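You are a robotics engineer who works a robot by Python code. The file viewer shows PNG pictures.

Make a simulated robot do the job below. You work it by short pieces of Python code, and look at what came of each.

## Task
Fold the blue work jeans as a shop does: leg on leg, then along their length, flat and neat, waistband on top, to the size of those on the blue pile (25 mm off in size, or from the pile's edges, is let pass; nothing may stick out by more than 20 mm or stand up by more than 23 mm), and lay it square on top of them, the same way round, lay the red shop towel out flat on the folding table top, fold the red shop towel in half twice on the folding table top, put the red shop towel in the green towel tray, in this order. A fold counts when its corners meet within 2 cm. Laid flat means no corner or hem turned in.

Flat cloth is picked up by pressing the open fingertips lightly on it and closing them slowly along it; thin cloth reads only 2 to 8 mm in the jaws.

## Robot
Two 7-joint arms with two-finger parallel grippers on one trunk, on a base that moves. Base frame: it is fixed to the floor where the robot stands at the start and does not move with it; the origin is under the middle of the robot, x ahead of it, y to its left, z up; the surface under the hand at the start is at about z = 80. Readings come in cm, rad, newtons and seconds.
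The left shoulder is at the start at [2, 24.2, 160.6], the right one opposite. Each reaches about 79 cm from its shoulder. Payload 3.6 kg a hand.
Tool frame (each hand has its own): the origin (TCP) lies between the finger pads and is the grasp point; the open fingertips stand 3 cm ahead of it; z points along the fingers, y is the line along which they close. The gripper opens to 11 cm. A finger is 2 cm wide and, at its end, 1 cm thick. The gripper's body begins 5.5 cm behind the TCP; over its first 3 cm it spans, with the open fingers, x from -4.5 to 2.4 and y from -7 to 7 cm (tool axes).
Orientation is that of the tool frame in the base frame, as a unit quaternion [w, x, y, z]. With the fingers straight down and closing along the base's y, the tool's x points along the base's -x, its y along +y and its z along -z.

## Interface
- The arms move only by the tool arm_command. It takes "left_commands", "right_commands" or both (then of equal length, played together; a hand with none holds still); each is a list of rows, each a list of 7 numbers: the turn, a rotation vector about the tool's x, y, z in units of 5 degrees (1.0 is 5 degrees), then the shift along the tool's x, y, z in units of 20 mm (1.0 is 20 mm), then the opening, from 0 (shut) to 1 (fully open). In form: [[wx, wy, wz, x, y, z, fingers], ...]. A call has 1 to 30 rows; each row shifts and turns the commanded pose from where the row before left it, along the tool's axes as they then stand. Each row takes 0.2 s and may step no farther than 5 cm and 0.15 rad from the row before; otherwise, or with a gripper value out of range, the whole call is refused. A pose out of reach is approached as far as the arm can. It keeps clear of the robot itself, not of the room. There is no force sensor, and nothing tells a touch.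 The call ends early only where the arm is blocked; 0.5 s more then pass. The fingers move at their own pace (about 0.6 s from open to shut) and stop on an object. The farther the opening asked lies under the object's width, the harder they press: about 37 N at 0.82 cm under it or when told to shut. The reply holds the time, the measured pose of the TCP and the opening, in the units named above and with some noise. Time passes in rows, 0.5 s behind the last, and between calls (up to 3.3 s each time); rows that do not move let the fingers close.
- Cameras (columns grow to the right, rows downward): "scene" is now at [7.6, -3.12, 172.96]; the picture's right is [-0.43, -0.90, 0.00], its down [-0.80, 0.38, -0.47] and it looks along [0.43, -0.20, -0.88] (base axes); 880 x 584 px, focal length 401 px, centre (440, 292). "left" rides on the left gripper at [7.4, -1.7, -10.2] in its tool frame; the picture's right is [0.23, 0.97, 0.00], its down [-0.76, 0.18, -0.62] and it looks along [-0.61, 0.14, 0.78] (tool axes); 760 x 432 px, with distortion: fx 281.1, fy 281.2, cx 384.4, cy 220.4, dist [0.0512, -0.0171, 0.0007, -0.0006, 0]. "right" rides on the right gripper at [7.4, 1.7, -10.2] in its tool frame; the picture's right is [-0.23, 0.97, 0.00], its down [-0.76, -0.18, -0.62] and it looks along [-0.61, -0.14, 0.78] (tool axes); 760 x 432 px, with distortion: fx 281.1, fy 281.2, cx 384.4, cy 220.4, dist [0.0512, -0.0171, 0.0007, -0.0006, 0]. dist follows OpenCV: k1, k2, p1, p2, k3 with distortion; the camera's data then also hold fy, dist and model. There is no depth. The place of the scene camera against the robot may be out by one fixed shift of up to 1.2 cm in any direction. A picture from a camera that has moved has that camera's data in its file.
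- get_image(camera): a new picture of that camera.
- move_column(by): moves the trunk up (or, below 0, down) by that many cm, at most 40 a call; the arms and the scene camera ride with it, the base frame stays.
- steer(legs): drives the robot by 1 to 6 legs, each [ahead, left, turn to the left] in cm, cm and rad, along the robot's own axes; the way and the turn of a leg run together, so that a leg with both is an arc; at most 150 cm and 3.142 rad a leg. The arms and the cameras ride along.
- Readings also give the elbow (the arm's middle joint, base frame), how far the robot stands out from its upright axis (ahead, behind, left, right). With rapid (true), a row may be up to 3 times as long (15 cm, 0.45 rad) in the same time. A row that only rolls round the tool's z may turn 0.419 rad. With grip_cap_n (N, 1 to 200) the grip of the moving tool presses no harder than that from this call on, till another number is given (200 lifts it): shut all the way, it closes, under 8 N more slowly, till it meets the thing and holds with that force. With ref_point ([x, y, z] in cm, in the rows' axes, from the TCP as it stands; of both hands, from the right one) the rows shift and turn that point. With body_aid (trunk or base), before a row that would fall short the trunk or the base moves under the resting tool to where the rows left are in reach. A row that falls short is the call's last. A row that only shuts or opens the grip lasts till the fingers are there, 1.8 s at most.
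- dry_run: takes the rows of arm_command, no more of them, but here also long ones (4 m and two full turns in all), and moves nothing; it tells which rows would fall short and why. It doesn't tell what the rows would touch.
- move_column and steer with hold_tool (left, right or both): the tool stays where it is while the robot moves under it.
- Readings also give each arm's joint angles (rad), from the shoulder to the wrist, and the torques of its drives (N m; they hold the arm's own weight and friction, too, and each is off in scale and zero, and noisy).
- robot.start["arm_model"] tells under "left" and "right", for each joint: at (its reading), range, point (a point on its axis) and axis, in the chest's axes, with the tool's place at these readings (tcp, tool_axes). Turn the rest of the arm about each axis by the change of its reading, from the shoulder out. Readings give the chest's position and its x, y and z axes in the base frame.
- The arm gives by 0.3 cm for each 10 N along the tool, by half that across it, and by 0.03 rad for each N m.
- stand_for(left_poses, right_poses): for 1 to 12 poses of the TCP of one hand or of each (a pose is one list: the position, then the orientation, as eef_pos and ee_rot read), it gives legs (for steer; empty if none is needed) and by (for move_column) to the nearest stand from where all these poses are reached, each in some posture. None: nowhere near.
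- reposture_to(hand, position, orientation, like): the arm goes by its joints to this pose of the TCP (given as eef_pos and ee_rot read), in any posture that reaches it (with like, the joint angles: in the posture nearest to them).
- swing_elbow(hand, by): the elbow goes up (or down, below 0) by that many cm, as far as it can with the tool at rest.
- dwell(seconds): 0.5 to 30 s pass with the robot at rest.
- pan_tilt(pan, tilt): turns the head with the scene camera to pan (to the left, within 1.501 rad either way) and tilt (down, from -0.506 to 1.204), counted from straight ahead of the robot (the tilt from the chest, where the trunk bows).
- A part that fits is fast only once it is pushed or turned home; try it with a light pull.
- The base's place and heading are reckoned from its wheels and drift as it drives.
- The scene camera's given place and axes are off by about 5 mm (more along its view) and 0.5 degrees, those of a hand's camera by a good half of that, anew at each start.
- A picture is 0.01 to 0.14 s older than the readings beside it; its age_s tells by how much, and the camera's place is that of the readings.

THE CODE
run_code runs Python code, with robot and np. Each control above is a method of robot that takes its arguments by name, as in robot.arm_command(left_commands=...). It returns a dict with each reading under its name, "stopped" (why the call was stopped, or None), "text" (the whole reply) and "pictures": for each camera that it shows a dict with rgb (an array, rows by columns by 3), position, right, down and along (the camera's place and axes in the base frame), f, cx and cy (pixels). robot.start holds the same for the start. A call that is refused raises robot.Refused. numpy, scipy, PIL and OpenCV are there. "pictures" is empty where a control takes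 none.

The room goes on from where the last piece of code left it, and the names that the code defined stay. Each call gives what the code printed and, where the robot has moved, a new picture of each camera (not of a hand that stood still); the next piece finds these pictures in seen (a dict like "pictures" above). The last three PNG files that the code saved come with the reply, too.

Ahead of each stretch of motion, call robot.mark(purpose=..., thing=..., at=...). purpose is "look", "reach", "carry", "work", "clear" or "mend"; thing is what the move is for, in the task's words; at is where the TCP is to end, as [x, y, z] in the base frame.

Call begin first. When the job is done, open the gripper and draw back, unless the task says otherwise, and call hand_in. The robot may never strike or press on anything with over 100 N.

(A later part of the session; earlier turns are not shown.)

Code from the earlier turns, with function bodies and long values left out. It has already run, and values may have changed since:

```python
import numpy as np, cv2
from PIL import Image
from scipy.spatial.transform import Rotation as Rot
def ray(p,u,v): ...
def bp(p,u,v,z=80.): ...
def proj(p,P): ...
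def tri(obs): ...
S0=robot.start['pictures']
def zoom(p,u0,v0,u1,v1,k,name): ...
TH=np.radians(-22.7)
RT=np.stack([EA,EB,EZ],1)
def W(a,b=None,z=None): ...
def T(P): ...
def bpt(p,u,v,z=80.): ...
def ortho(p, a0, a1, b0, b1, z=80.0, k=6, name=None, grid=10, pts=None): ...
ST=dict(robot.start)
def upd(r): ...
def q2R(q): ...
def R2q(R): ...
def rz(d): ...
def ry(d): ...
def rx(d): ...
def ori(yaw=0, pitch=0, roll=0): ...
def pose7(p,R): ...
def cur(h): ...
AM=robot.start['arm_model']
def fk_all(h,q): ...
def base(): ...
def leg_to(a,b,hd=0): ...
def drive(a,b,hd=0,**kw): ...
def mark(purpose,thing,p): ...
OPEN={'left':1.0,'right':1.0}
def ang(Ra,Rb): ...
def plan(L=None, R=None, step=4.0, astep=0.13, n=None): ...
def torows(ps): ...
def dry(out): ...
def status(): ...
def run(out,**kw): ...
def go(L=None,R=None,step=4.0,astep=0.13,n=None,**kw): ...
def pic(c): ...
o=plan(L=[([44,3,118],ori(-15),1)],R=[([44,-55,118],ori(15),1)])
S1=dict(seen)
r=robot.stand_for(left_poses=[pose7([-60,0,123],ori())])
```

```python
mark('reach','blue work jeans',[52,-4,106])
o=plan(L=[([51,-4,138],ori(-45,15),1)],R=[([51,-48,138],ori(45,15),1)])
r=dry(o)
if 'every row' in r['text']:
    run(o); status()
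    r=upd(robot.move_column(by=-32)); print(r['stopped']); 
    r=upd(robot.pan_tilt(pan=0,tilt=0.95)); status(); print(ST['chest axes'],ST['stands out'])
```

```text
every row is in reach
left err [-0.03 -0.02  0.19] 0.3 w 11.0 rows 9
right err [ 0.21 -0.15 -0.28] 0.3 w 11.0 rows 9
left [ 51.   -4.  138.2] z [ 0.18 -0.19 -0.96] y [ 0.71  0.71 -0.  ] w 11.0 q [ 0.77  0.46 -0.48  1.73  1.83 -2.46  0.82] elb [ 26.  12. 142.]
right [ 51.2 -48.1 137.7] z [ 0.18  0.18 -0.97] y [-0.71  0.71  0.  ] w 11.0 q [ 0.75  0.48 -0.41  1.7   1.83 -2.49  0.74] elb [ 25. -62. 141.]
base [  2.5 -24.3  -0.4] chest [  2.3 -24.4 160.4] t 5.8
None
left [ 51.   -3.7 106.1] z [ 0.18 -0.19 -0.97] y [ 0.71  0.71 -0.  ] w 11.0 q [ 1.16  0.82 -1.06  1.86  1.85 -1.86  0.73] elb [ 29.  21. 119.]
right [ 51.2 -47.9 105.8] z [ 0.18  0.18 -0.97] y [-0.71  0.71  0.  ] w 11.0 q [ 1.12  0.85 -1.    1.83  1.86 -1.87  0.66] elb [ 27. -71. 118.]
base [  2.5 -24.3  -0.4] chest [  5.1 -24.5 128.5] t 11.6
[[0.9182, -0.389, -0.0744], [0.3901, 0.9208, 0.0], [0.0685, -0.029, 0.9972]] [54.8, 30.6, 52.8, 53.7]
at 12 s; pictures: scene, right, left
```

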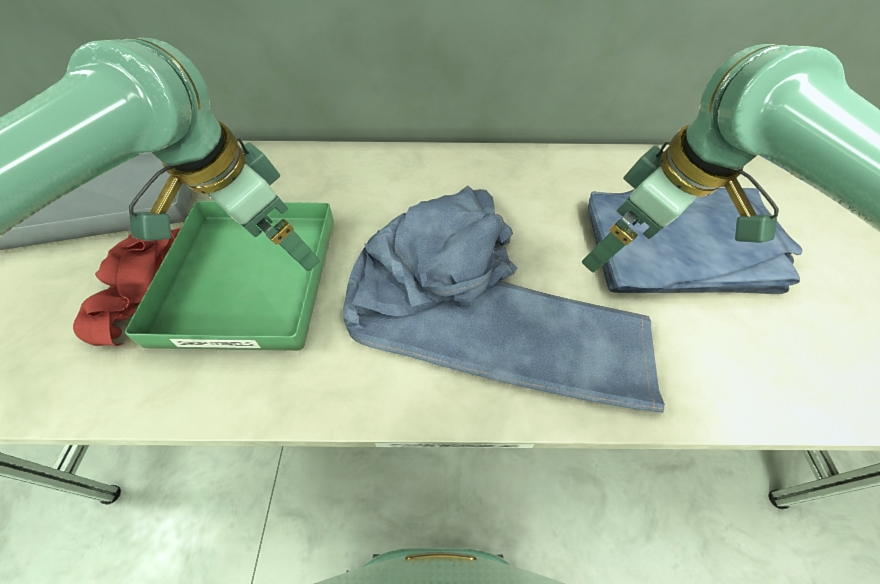

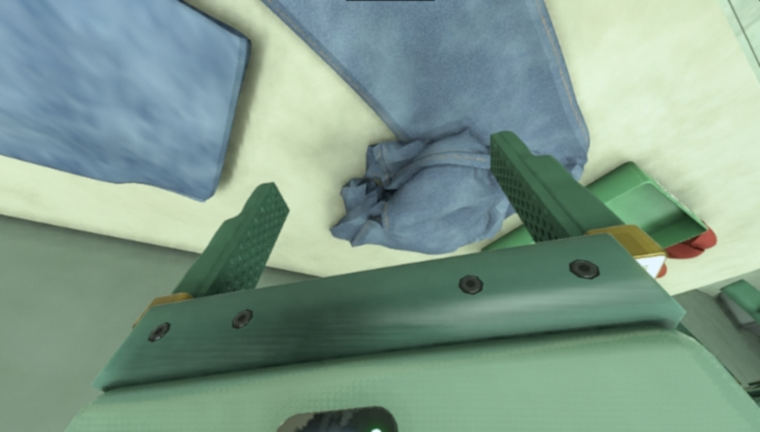

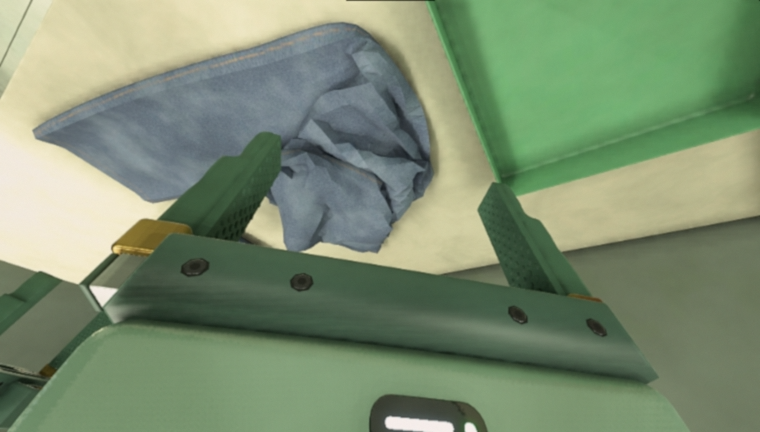

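```python
def avg(c,n=6):
    ps=[pic(c) for i in range(n)]; p=dict(ps[-1]); p['rgb']=np.mean([q['rgb'] for q in ps],0).round().astype(np.uint8); return p
def zoomg(p,u0,v0,u1,v1,k,name,enh=True,g=20):
    im=np.array(Image.fromarray(p['rgb']).crop((u0,v0,u1,v1)).resize(((u1-u0)*k,(v1-v0)*k),Image.BICUBIC)).astype(float)
    if enh:
        im=im+1.0*(im-cv2.GaussianBlur(im,(0,0),k*1.2))
        im=(im-30)*1.45
    im=np.clip(im,0,255).astype(np.uint8).copy()
    for u in range((u0//g+1)*g,u1,g):
        x=int((u-u0+.5)*k); cv2.line(im,(x,0),(x,8),(255,0,0),1); cv2.putText(im,str(u),(x-12,22),0,0.45,(255,0,0),1)
    for v in range((v0//g+1)*g,v1,g):
        y=int((v-v0+.5)*k); cv2.line(im,(0,y),(8,y),(255,0,0),1); cv2.putText(im,str(v),(10,y+4),0,0.45,(255,0,0),1)
    Image.fromarray(im).save(name)
S2={c:avg(c) for c in ('scene','left','right')}
zoomg(S2['scene'],330,175,540,355,6,'a.png')
zoomg(S2['right'],320,110,530,265,6,'b.png')
zoomg(S2['left'],240,15,450,265,5,'c.png')
print(T(S2['scene']['position']), bpt(S2['scene'],440,548,30), bpt(S2['scene'],440,548,80), bpt(S2['scene'],440,548,110))
```

```text
[ 14.92194179 -24.47761535 141.76      ] [ 21.  -24.5  30. ] [ 18.3 -24.5  80. ] [ 16.6 -24.5 110. ]
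at 12 s; pictures: a.png, b.png, c.png
```

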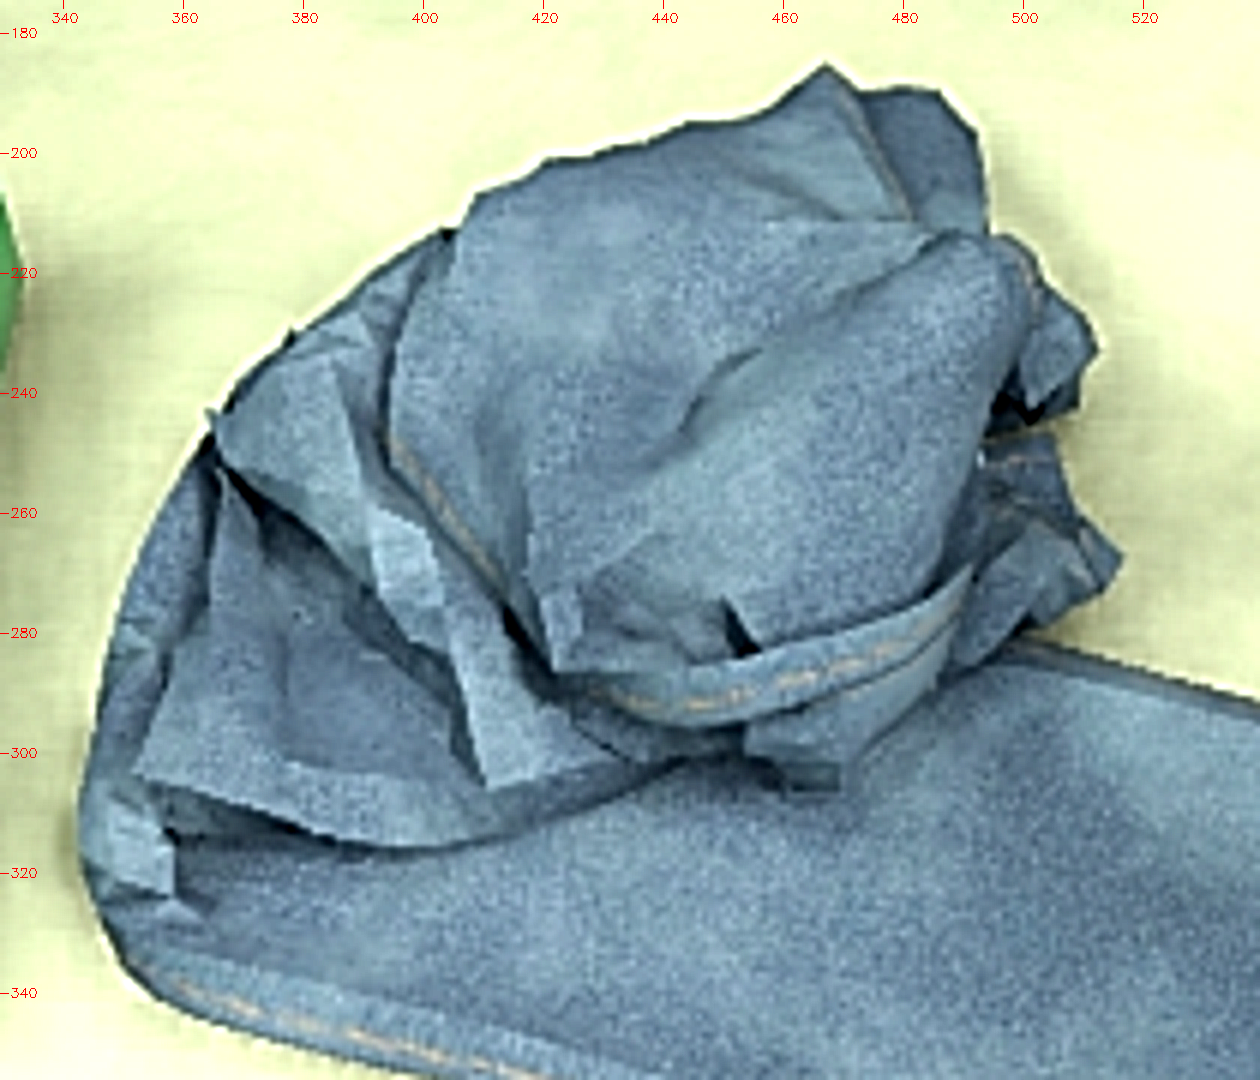

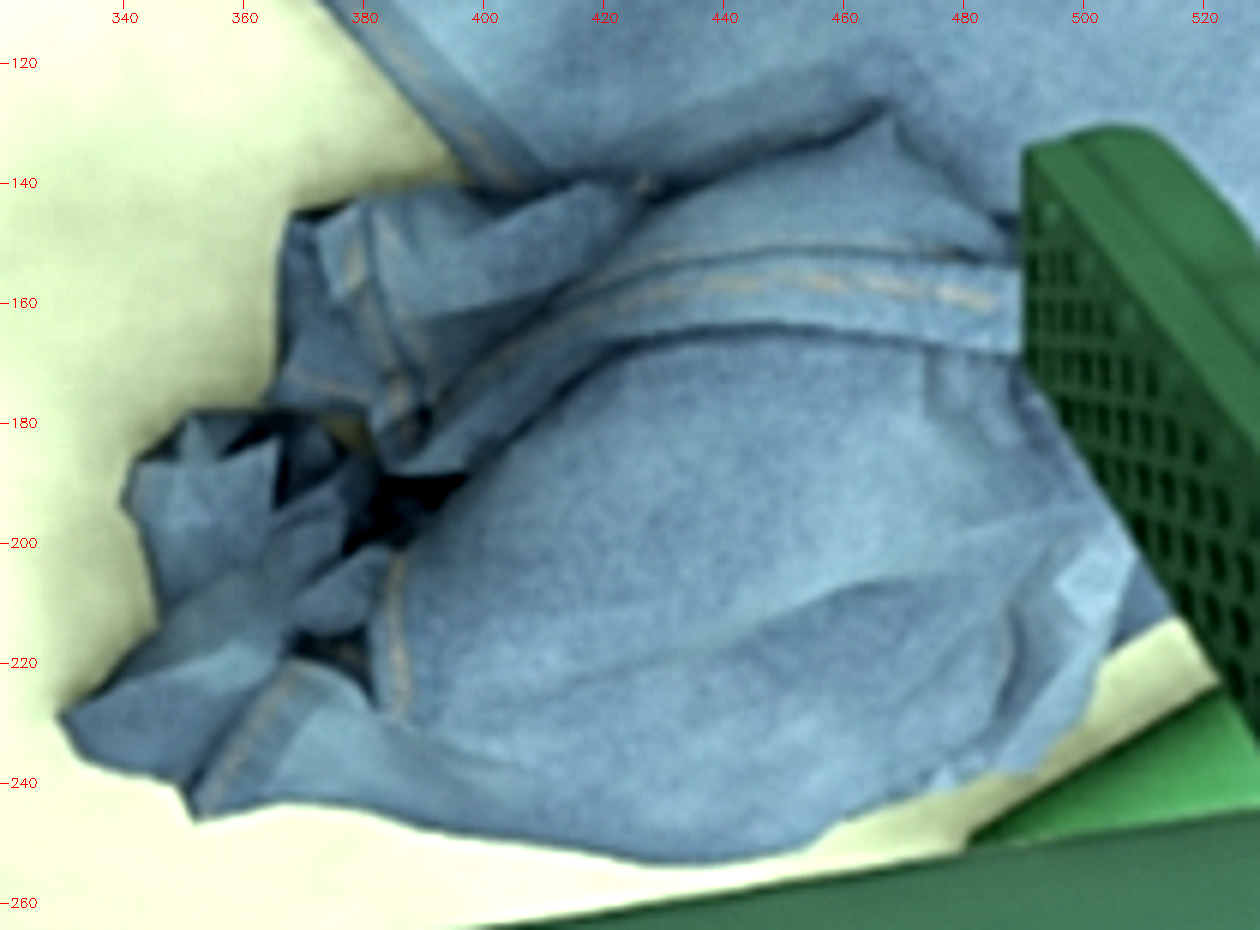

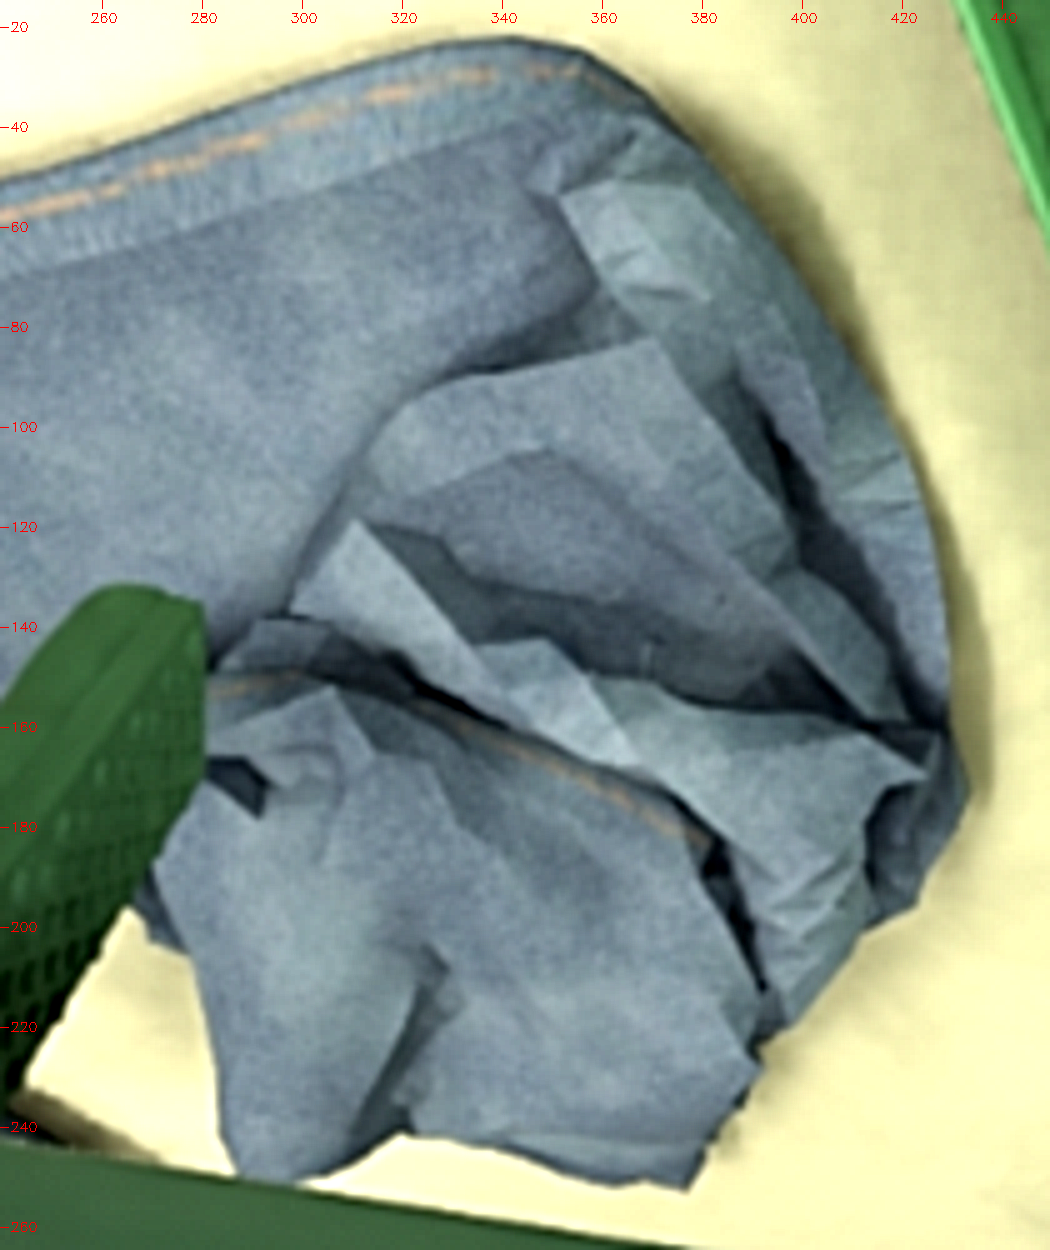

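```python
zoomg(S2['scene'],570,170,820,310,5,'a.png')
zoomg(S2['right'],0,0,280,215,5,'b.png')
zoomg(S1['scene'],405,145,565,280,7,'c.png')
```

```text
at 12 s; pictures: a.png, b.png, c.png
```

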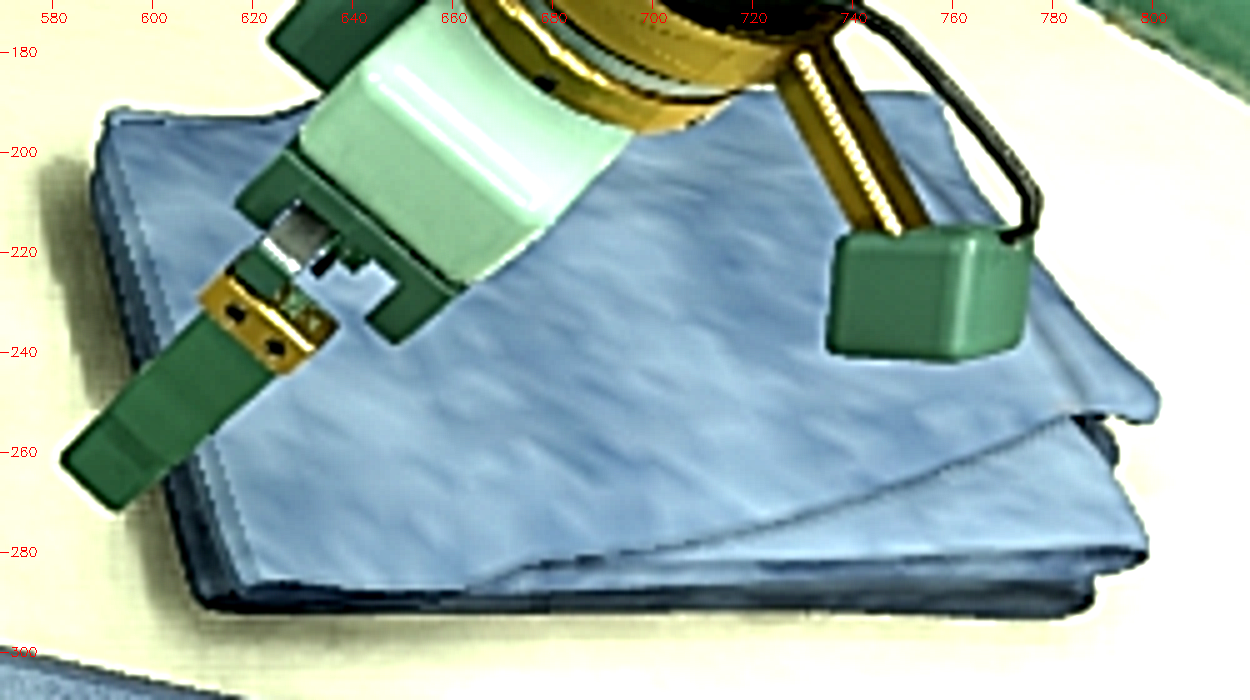

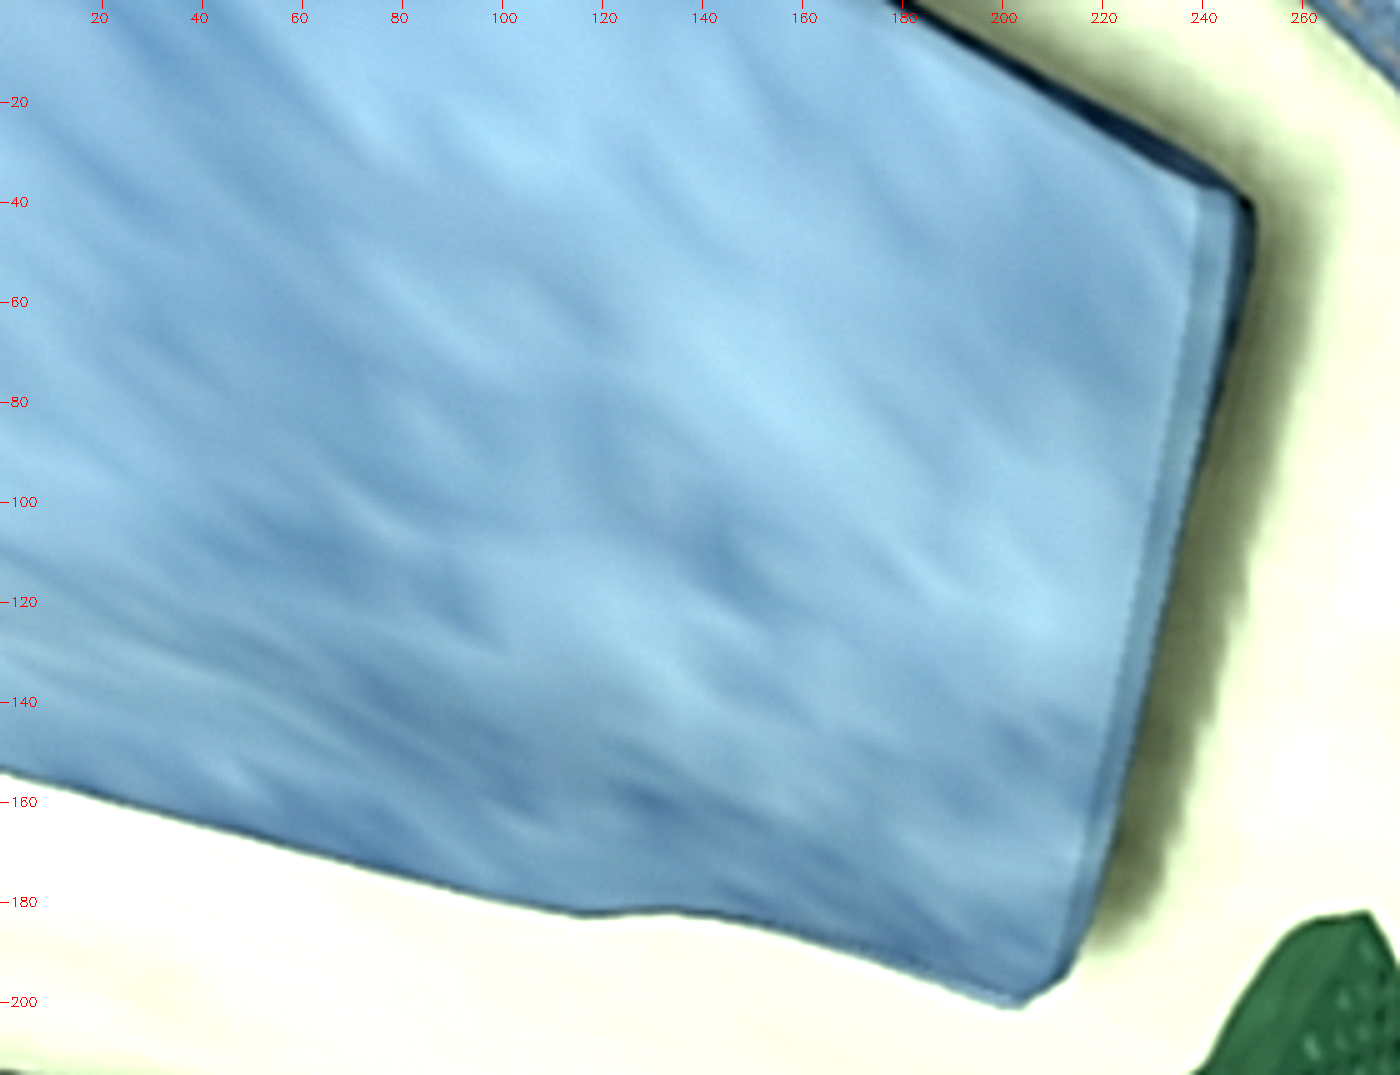

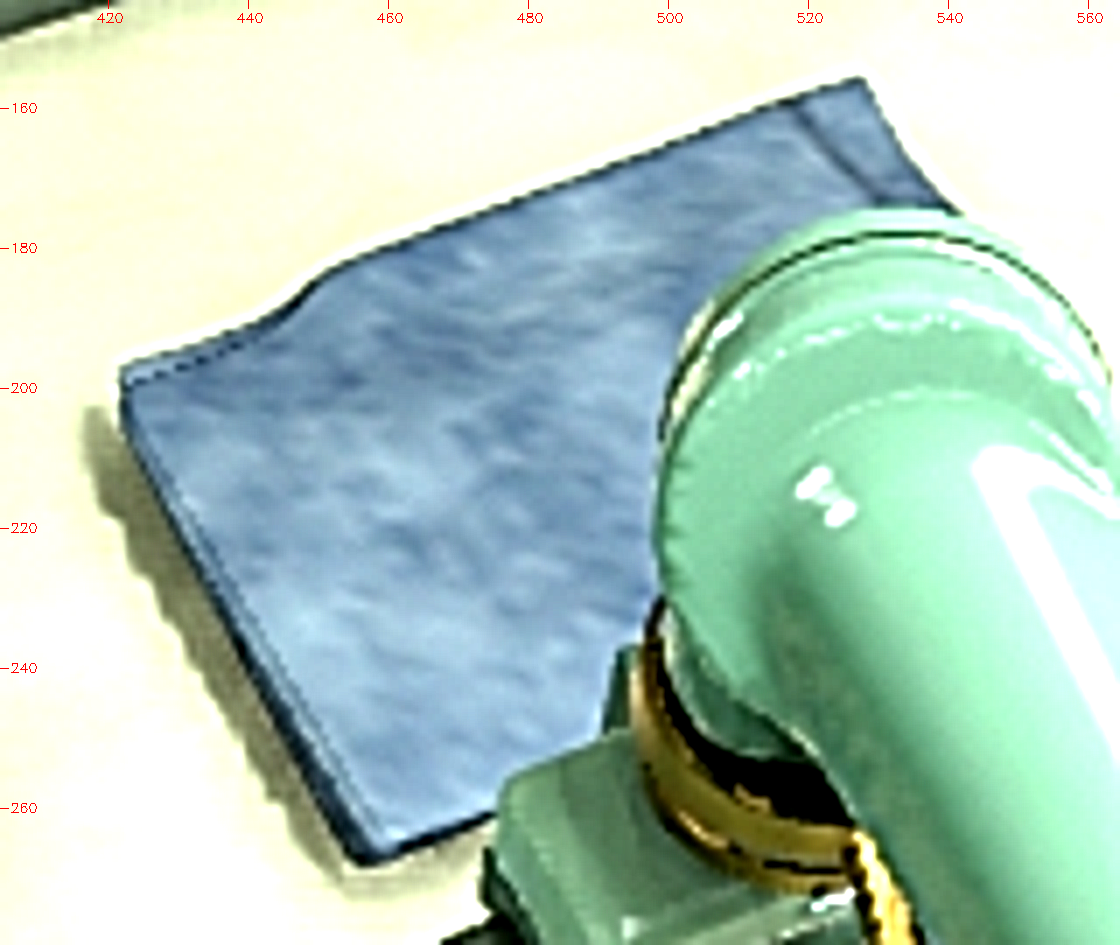

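```python
zoomg(S0['scene'],610,180,790,290,7,'a.png')
zoomg(S1['left'],0,70,210,250,6,'b.png')
```

```text
at 12 s; pictures: a.png, b.png
```

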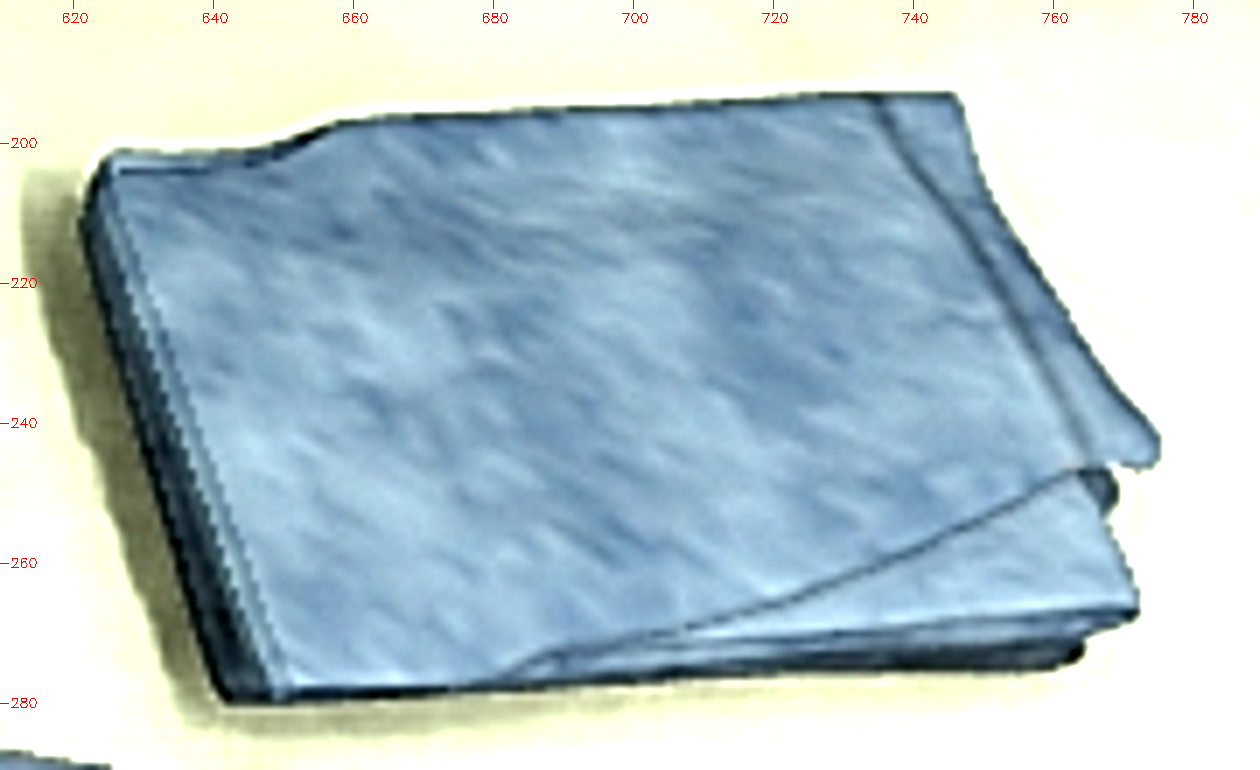

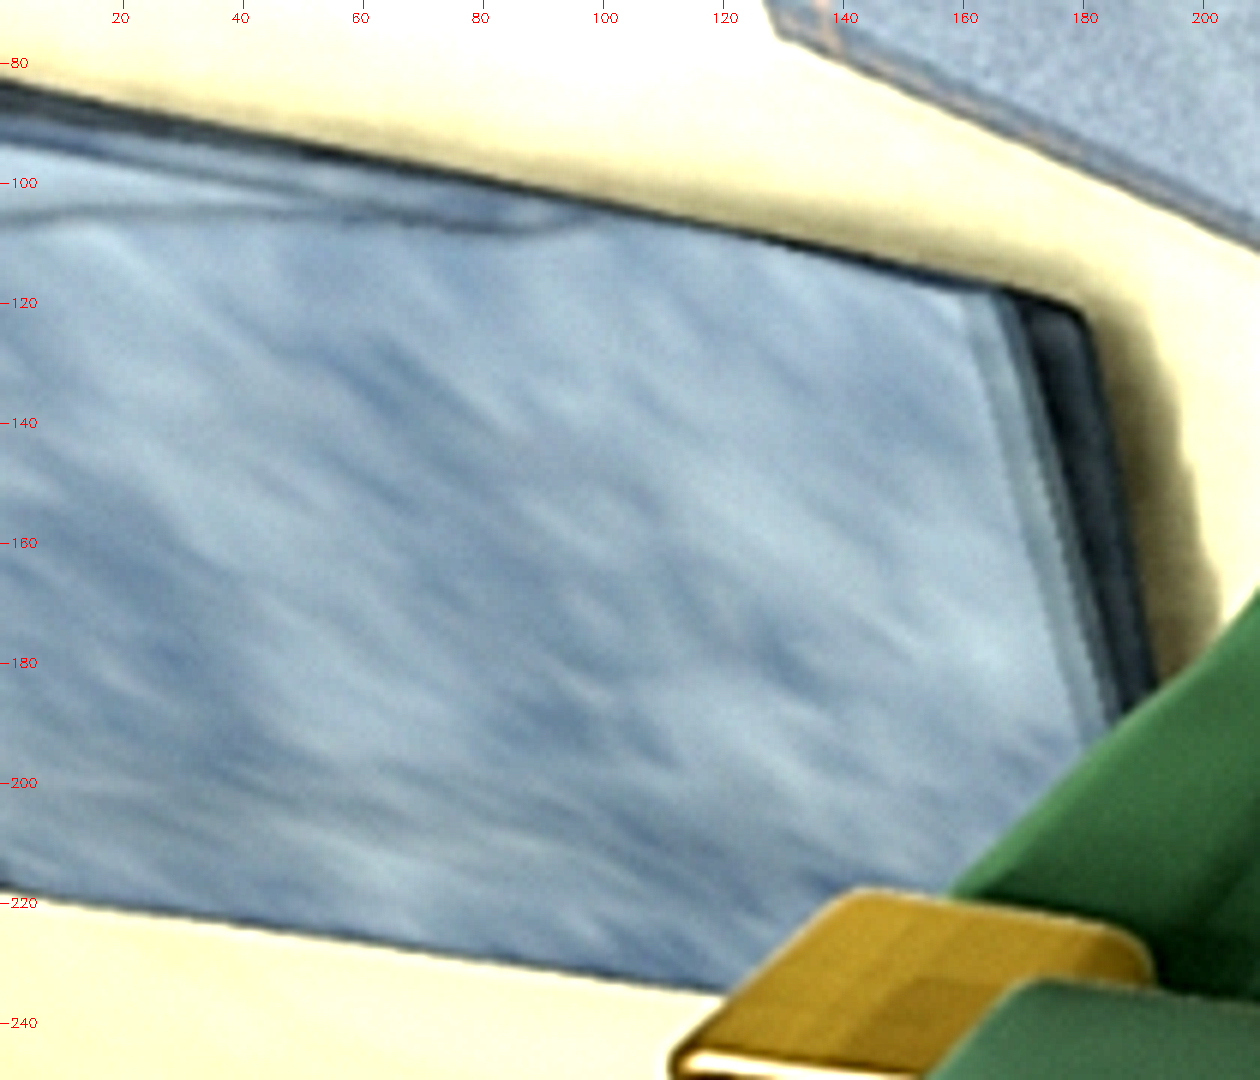

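```python
def tt(name,obs):
    X,res=tri(obs); print(name,T(X).round(1),[tuple(r) for r in res]); return T(X)
np.set_printoptions(suppress=True,linewidth=160,legacy='1.25')
a,b,c=S0['scene'],S1['scene'],S2['scene']
tt('waist near',[(a,775,245),(c,801,252)])
tt('waist far',[(a,746,193),(b,527.5,156),(c,758,189)])
tt('left near top',[(a,650,278),(b,460,266),(c,620,286),(S2['right'],239,37),(S1['left'],160,118)])
tt('left far top',[(a,626,201.5),(b,422,197),(c,592,192),(S2['right'],203,201)])
tt('right near',[(a,772,267),(c,798,280)])
tt('hem near',[(b,507,338),(c,664,410),(S1['right'],337,96),(S2['left'],33,131)])
tt('hem far',[(c,650,317),(S1['right'],351,195),(S1['left'],128,75)])
tt('heap hem corner',[(c,505,247.5),(S2['right'],365,177),(S1['left'],298,198)])
tt('heap tip',[(c,516,267),(S2['right'],368,146),(S1['left'],289,172)])
tt('heap far tip',[(c,467,186),(S2['right'],352,246)])
tt('heap notch',[(c,451,274),(S2['left'],292,178),(S1['left'],364,174)])
tt('heap left tip',[(c,364,243),(S2['left'],424,170),(S1['left'],438,226)])
tt('heap ridge',[(c,411,305.5),(S2['left'],311,119),(S1['left'],411,150)])
for (u,v) in [(0,438),(440,441),(879,446)]: print(bpt(c,u,v))
```

```text
waist near [ 67.7 -95.9  81.6] [(1.9, 0.2), (-2.7, -0.1)]
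waist far [ 85.4 -94.5  82.7] [(2.3, 0.8), (0.4, -0.4), (-4.0, -0.4)]
left near top [ 58.4 -57.3  82.9] [(1.1, -0.5), (1.4, -1.2), (-0.9, -0.1), (4.1, -3.0), (2.9, 1.3)]
left far top [ 83.6 -57.5  83.7] [(1.3, -0.8), (0.6, -0.4), (-1.0, -1.3), (3.3, -3.0)]
right near [ 60.9 -92.   81.4] [(1.4, 0.2), (-2.1, -0.2)]
hem near [ 36.4 -59.1  80.3] [(0.9, -2.2), (-2.3, -0.5), (0.1, -1.9), (-1.6, -1.5)]
hem far [ 54.2 -62.7  79.8] [(-1.2, -2.5), (-0.8, -2.5), (-1.2, 0.1)]
heap hem corner [ 70.1 -37.7  80.9] [(-0.8, -1.6), (0.9, -2.6), (-0.9, 0.4)]
heap tip [ 65.5 -39.7  79.8] [(-0.3, -0.2), (0.8, -1.9), (-0.6, 1.2)]
heap far tip [ 88.  -30.9  81.9] [(0.3, -1.8), (0.9, -1.7)]
heap notch [ 59.4 -26.4  85.5] [(-1.2, -0.8), (-0.9, -1.6), (-1.4, 0.4)]
heap left tip [68.6 -9.7 83.7] [(-0.4, -1.0), (-0.8, -1.8), (-0.4, 0.4)]
heap ridge [ 55.  -19.3  82.1] [(-0.8, -1.0), (-0.8, -1.9), (-1.2, 0.1)]
[32.4 41.6 80. ]
[ 31.8 -24.5  80. ]
[ 30.9 -89.8  80. ]
at 12 s; pictures: none, as the robot has not moved
```

```python
import os
print(os.cpu_count())
from scipy.optimize import least_squares
def chest_now():
    return T(ST['chest position']), RT.T@np.array(ST['chest axes']).T
for h in ('left','right'):
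    cp,cR=chest_now(); p,R,pts,axs=fk_all(h,ST[h+'_joint angles']); print(h,(cp+cR@p).round(1),cur(h)[0].round(1),(cp+cR@pts[3]).round(1),T(ST[h+'_elbow']).round(1))
def chest_at(a,b,hd,z):
    bow=max(0,(160.5-z))/32*0.0745
    R=rz(hd)@Rot.from_euler('y',bow).as_matrix()
    return np.array([a,b,z])+rz(hd)@np.array([2.7*max(0,160.5-z)/32,0,0]),R
def ik(h,p,R,ch=None,q0=None,tries=1):
    cp,cR=ch or chest_now(); pl=cR.T@(np.array(p,float)-cp); Rl=cR.T@R
    rg=np.array(AM[h]['range']); lo,hi=rg[:,0]+.03,rg[:,1]-.03
    q0=np.clip(np.array(q0 if q0 is not None else ST[h+'_joint angles']),lo+1e-3,hi-1e-3)
    best=None; rng=np.random.default_rng(0)
    for t in range(tries):
        qs=q0 if t==0 else np.clip(q0+rng.normal(0,.8,7),lo+1e-3,hi-1e-3)
        def f(q):
            pp,RR,_,_=fk_all(h,q); return np.r_[pp-pl,20*Rot.from_matrix(RR.T@Rl).as_rotvec(),0.05*(q-qs)]
        s=least_squares(f,qs,bounds=(lo,hi),max_nfev=60); e=np.linalg.norm(s.fun[:6])
        if best is None or e<best[0]-0.05: best=(e,s.x)
        if e<0.1: break
    return round(best[0],2),best[1].round(2)
print(ik('right',[68,-38,83],ori(0,20),chest_at(12,-24,0,128.5)))
```

```text
2
left [ 51.2  -3.9 106.2] [ 51.   -3.7 106.1] [ 28.4  20.6 118.9] [ 28.6  20.9 119.1]
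right [ 51.2 -48.1 105.9] [ 51.2 -47.9 105.8] [ 27.  -70.7 118.5] [ 27.1 -70.7 118.4]
(0.0, array([ 0.9 ,  0.32, -1.19,  1.15,  1.  , -1.32,  1.21]))
at 12 s; pictures: none, as the robot has not moved
```

```python
c=S2['scene']
for z in (0,4): print(bpt(c,778,500,z),bpt(c,112,497,z),bpt(c,879,475,z))
print('hem',bpt(c,664,410,80.3),bpt(c,650,317,80.3),'heap',bpt(c,505,247.5,80.8),bpt(c,516,267,80.5),bpt(c,492,262,82.5),bpt(c,498,243,80.5))
ch=chest_at(11,-36,0,128.5)
print(ik('left',[67,-37.5,83],ori(-70,0,0),ch,tries=3))
print(ik('left',[67,-37.5,83],ori(0,20,0),ch,tries=3))
print(ik('left',[67,-37.5,83],ori(-30,25,0),ch,tries=3))
print(ik('left',[67,-37.5,83],ori(-70,25,0),ch,tries=3))
print(ik('right',[46,-57,83],ori(-11,0,0),ch,tries=3))
ch=chest_at(11,-36,0,164)
for pit in (45,60,75,90):
    print(pit,ik('left',[68,-20,190],ori(0,pit),ch,tries=3),ik('right',[42,-20,190],ori(0,pit),ch,tries=3),ik('right',[42,-20,190],ori(45,pit),ch,tries=3))
zoomg(S2['scene'],470,200,540,300,12,'a.png',g=10)
```

```text
[  35.1 -131.7    0. ] [36.6 79.9  0. ] [  42.4 -168.4    0. ]
[  34.6 -128.7    4. ] [36.  76.9  4. ] [  41.6 -164.4    4. ]
hem [ 36.3 -59.4  80.3] [ 53.3 -62.5  80.3] heap [ 69.7 -37.8  80.8] [ 64.9 -39.6  80.5] [ 64.5 -34.6  82.5] [ 71.2 -36.6  80.5]
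(2.22, array([ 1.15, -0.32, -1.49,  0.19,  1.58, -1.29, -0.29]))
(0.0, array([ 1.04, -0.13, -1.43,  0.67,  1.05, -1.21,  1.32]))
(0.0, array([ 0.99,  0.02, -1.36,  0.87,  1.03, -1.04,  0.72]))
(0.0, array([ 1.02, -0.04, -1.22,  0.6 ,  1.5 , -1.06, -0.44]))
(0.0, array([ 0.62,  0.76, -1.16,  1.87,  1.32, -1.72,  1.73]))
45 (0.0, array([ 2.16,  0.18, -1.08,  0.76,  1.85, -2.14,  1.24])) (0.62, array([ 2.77, -0.37, -1.57,  0.8 ,  2.67, -2.11,  1.92])) (0.0, array([ 2.33, -0.16, -1.  ,  1.15,  2.25, -1.97,  1.39]))
60 (0.0, array([ 2.02,  0.33, -1.01,  1.18,  1.59, -2.  ,  1.33])) (0.0, array([ 2.64, -0.34, -1.34,  1.04,  2.26, -2.22,  2.15])) (0.0, array([ 2.21, -0.09, -0.95,  1.45,  1.9 , -1.82,  1.49]))
75 (0.0, array([ 1.87,  0.4 , -0.92,  1.46,  1.26, -1.86,  1.35])) (0.0, array([ 2.6 , -0.3 , -1.34,  1.27,  2.01, -2.23,  2.3 ])) (0.0, array([ 2.05, -0.08, -0.89,  1.69,  1.54, -1.78,  1.59]))
90 (0.0, array([ 1.73,  0.46, -0.9 ,  1.64,  0.92, -1.67,  1.34])) (0.0, array([ 2.51, -0.3 , -1.34,  1.45,  1.78, -2.37,  2.46])) (0.0, array([ 1.96, -0.05, -0.96,  1.87,  1.17, -1.67,  1.67]))
at 12 s; pictures: a.png
```

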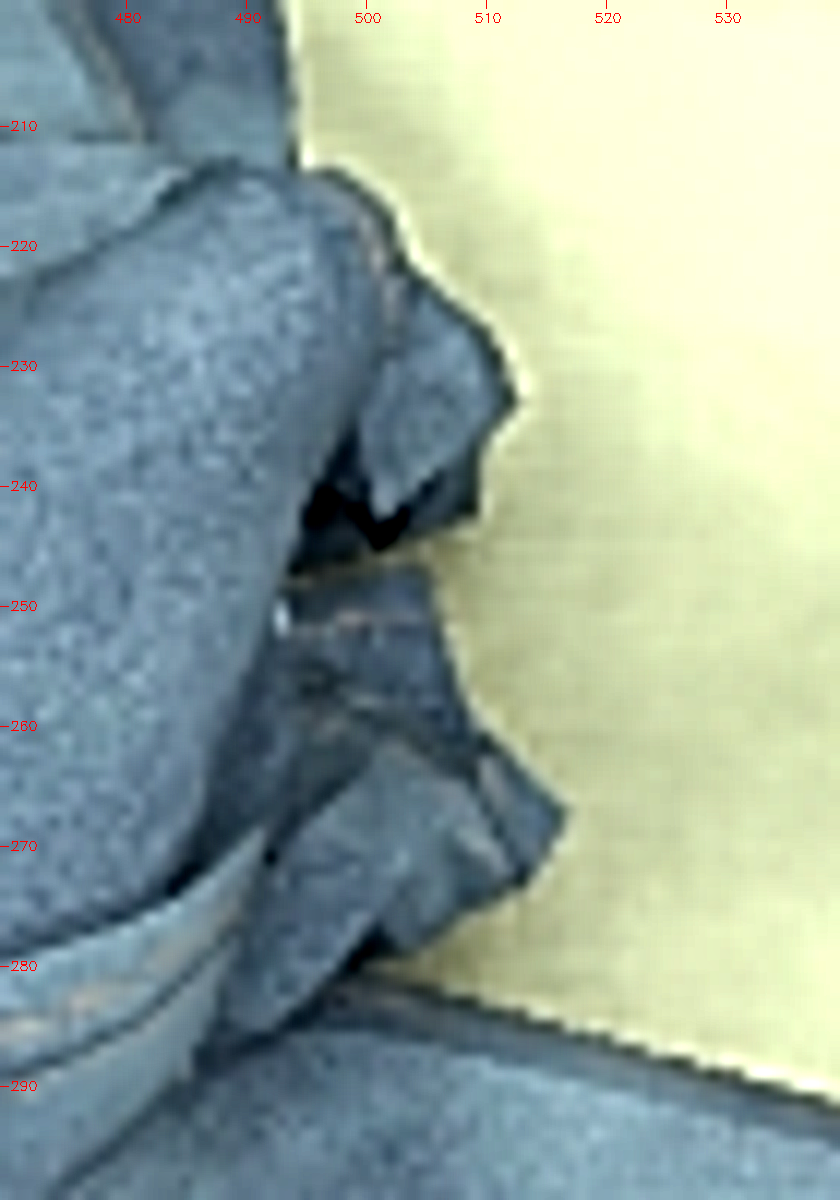

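```python
mark('reach','blue work jeans',[66.7,-37.5,83])
drive(11,-35,0)
o=plan(L=[([65,-34,95],ori(-75,22),0.68)],R=[([45,-58,95],ori(-11,0),0.6)])
r=dry(o)
if 'every row' in r['text']: run(o)
status()
```

```text
base [ 10.6 -34.7   0.5] None
every row is in reach
left err [-0.09 -0.08 -0.32] 0.2 w 7.52 rows 8
right err [ 0.1  -0.05  0.  ] 0.1 w 6.58 rows 8
left [ 64.9 -34.1  94.7] z [ 0.09 -0.36 -0.93] y [ 0.97  0.26 -0.  ] w 7.52 q [ 1.06  0.18 -1.09  1.18  1.54 -1.55 -0.05] elb [ 42.  -8. 113.]
right [ 45.1 -58.1  95. ] z [-0. -0. -1.] y [ 0.19  0.98 -0.  ] w 6.58 q [ 0.96  0.98 -1.3   2.18  1.68 -1.86  1.94] elb [ 31. -83. 117.]
base [ 10.6 -34.7   0.5] chest [ 13.3 -34.9 128.4] t 15.5
at 15 s; pictures: scene, right, left
```

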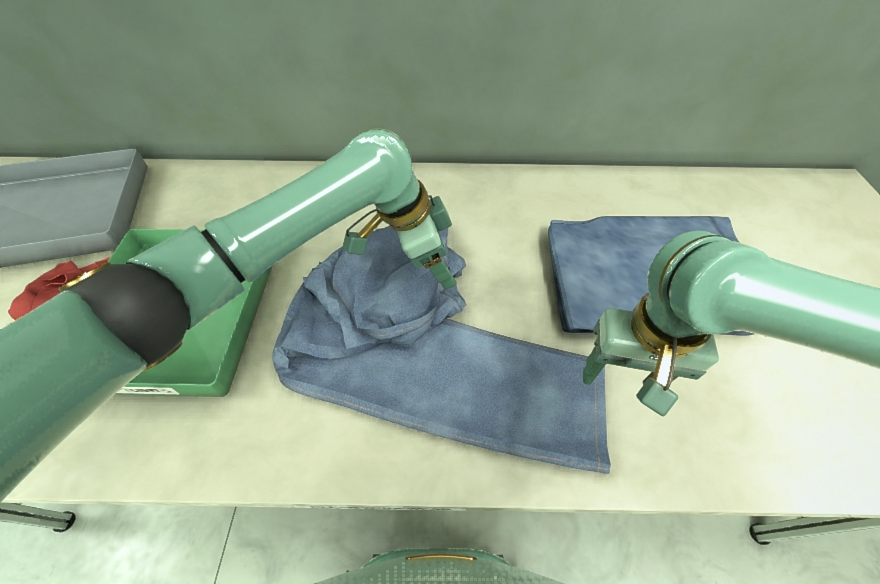

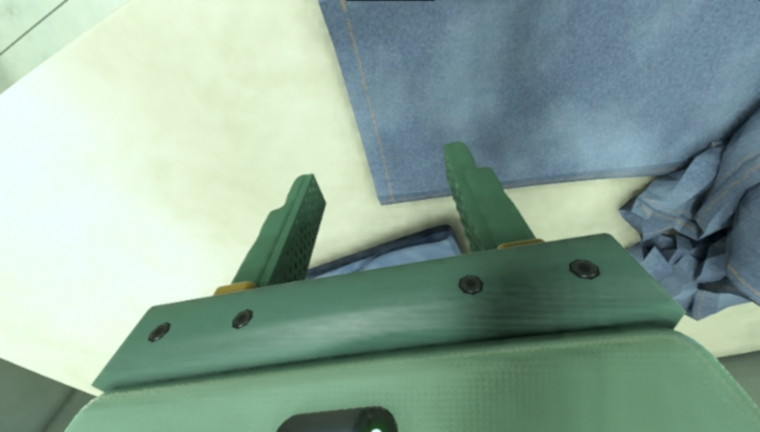

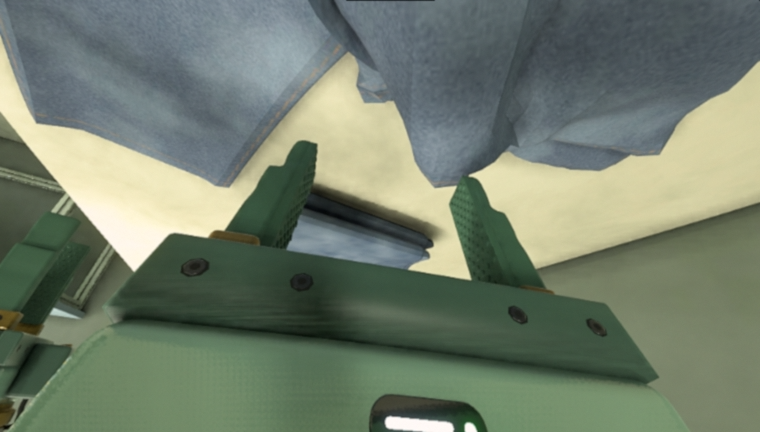

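```python
S3={c:avg(c,4) for c in ('scene','left','right')}
zoomg(S3['right'],600,90,760,330,5,'a.png')
zoomg(S3['left'],320,20,480,200,6,'b.png')
zoomg(S3['scene'],410,230,490,340,9,'c.png',g=10)
tt('hem far',[(S3['right'],381,204),(S3['left'],228,186)])
tt('hem near',[(S3['scene'],610,472),(S3['left'],37,122)])
tt('tip',[(S3['right'],620,210),(S3['left'],392,100),(S3['scene'],466,307)])
```

```text
hem far [ 54.2 -62.6  79.9] [(0.1, -0.4), (0.2, 0.3)]
hem near [ 36.3 -59.5  80.6] [(2.6, -3.2), (-5.1, -5.6)]
tip [ 66.1 -39.3  79.2] [(-5.8, -0.5), (-8.4, -7.9), (-1.6, -6.0)]
at 15 s; pictures: a.png, b.png, c.png
```

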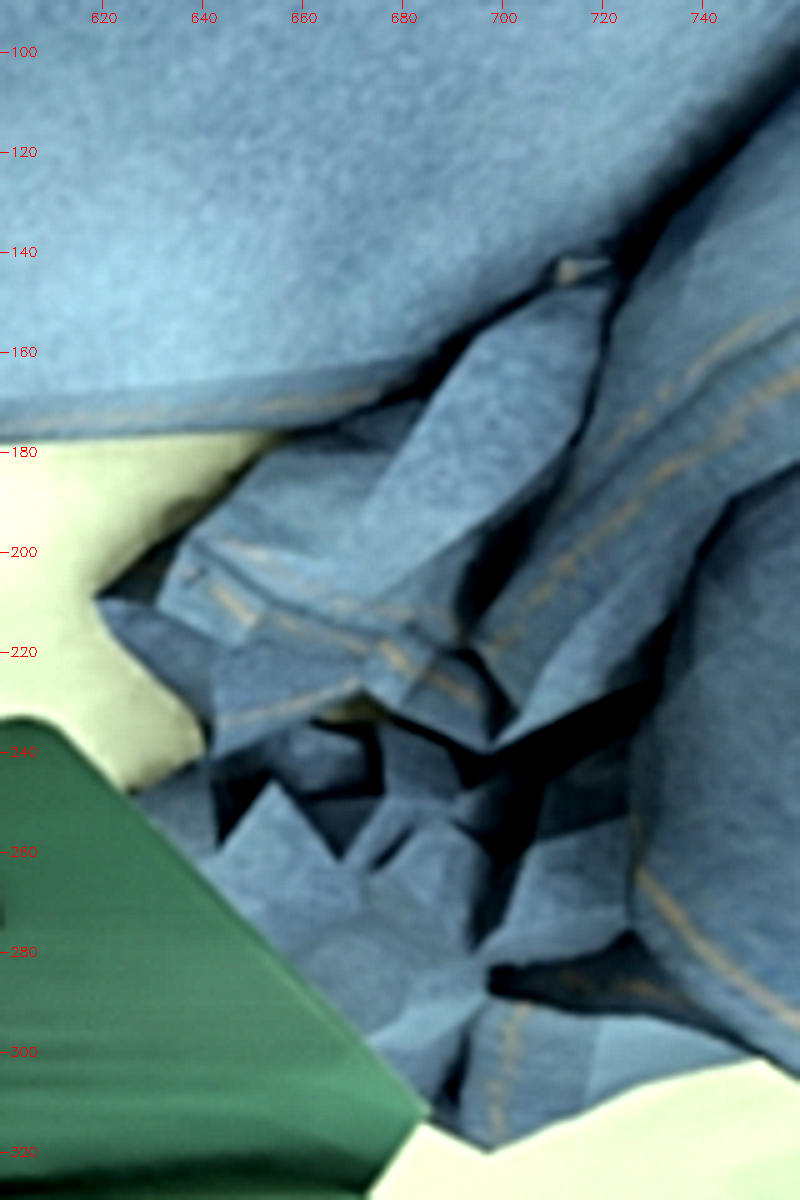

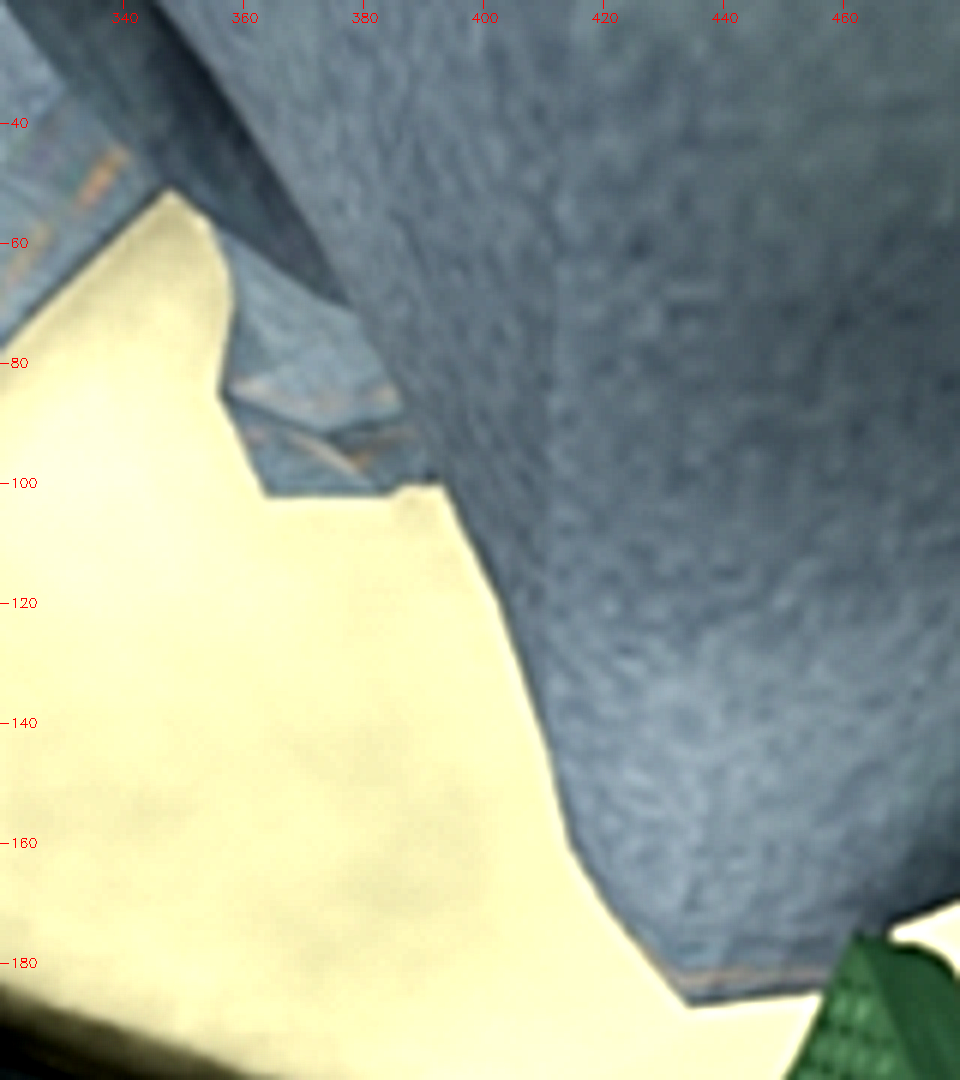

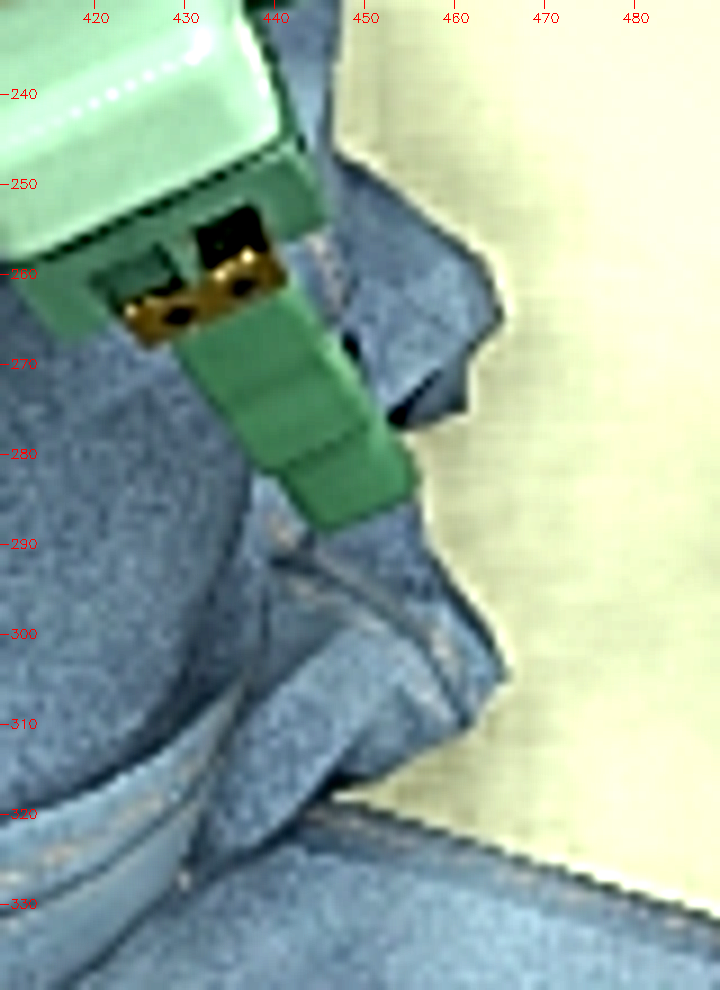

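```python
tt('tip',[(S3['right'],619,209),(S3['left'],364,102)])
tt('tip',[(S3['right'],619,209),(S3['left'],364,102),(S3['scene'],466,304.5)])
tt('seam end',[(S3['right'],638,198),(S3['left'],356,85),(S3['scene'],461,310)])
print(bpt(S3['right'],643,241,80.8),bpt(S3['right'],658,177,80.3),bpt(S3['left'],348,51,80.3),bpt(S3['scene'],446,318,80.3))
print(bpt(S3['right'],320,0,80.2),bpt(S3['right'],381,204,80.2))
# fingertip check in the scene camera
for h in ('left','right'):
    p,R=cur(h); w=ST[h+'_gripper_width']/2
    for sy in (-1,1):
        print(h,sy,[tuple(proj(S3['scene'],W(p+R@np.array([sx,sy*(w+1),3]))).round(1)) for sx in (-1,1)],[tuple(proj(S3[h],W(p+R@np.array([sx,sy*(w),3]))).round(1)) for sx in (-1,1)])
zoomg(S3['scene'],570,340,630,400,10,'c.png',g=10)
```

```text
tip [ 64.7 -39.8  80.8] [(-0.2, 0.8), (-0.4, -1.0)]
tip [ 64.6 -39.7  80.7] [(0.9, -0.6), (-0.5, -3.1), (1.2, -1.2)]
seam end [ 63.3 -38.5  81. ] [(-1.4, -1.1), (-2.0, -2.2), (-0.0, -1.9)]
[ 70.7 -37.2  80.8] [ 62.2 -36.4  80.3] [ 62.1 -36.9  80.3] [ 61.6 -35.8  80.3]
[ 36.7 -59.2  80.2] [ 54.  -62.5  80.2]
left -1 [(456.5, 281.4), (444.9, 286.7)] [(309.6, 178.1), (312.1, 143.4)]
left 1 [(440.9, 237.8), (430.2, 242.9)] [(441.9, 204.1), (455.1, 174.1)]
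right -1 [(648.7, 377.1), (650.3, 391.3)] [(332.6, 204.4), (319.6, 174.3)]
right 1 [(582.6, 365.5), (582.7, 379.1)] [(448.0, 181.5), (444.4, 147.3)]
at 15 s; pictures: c.png
```

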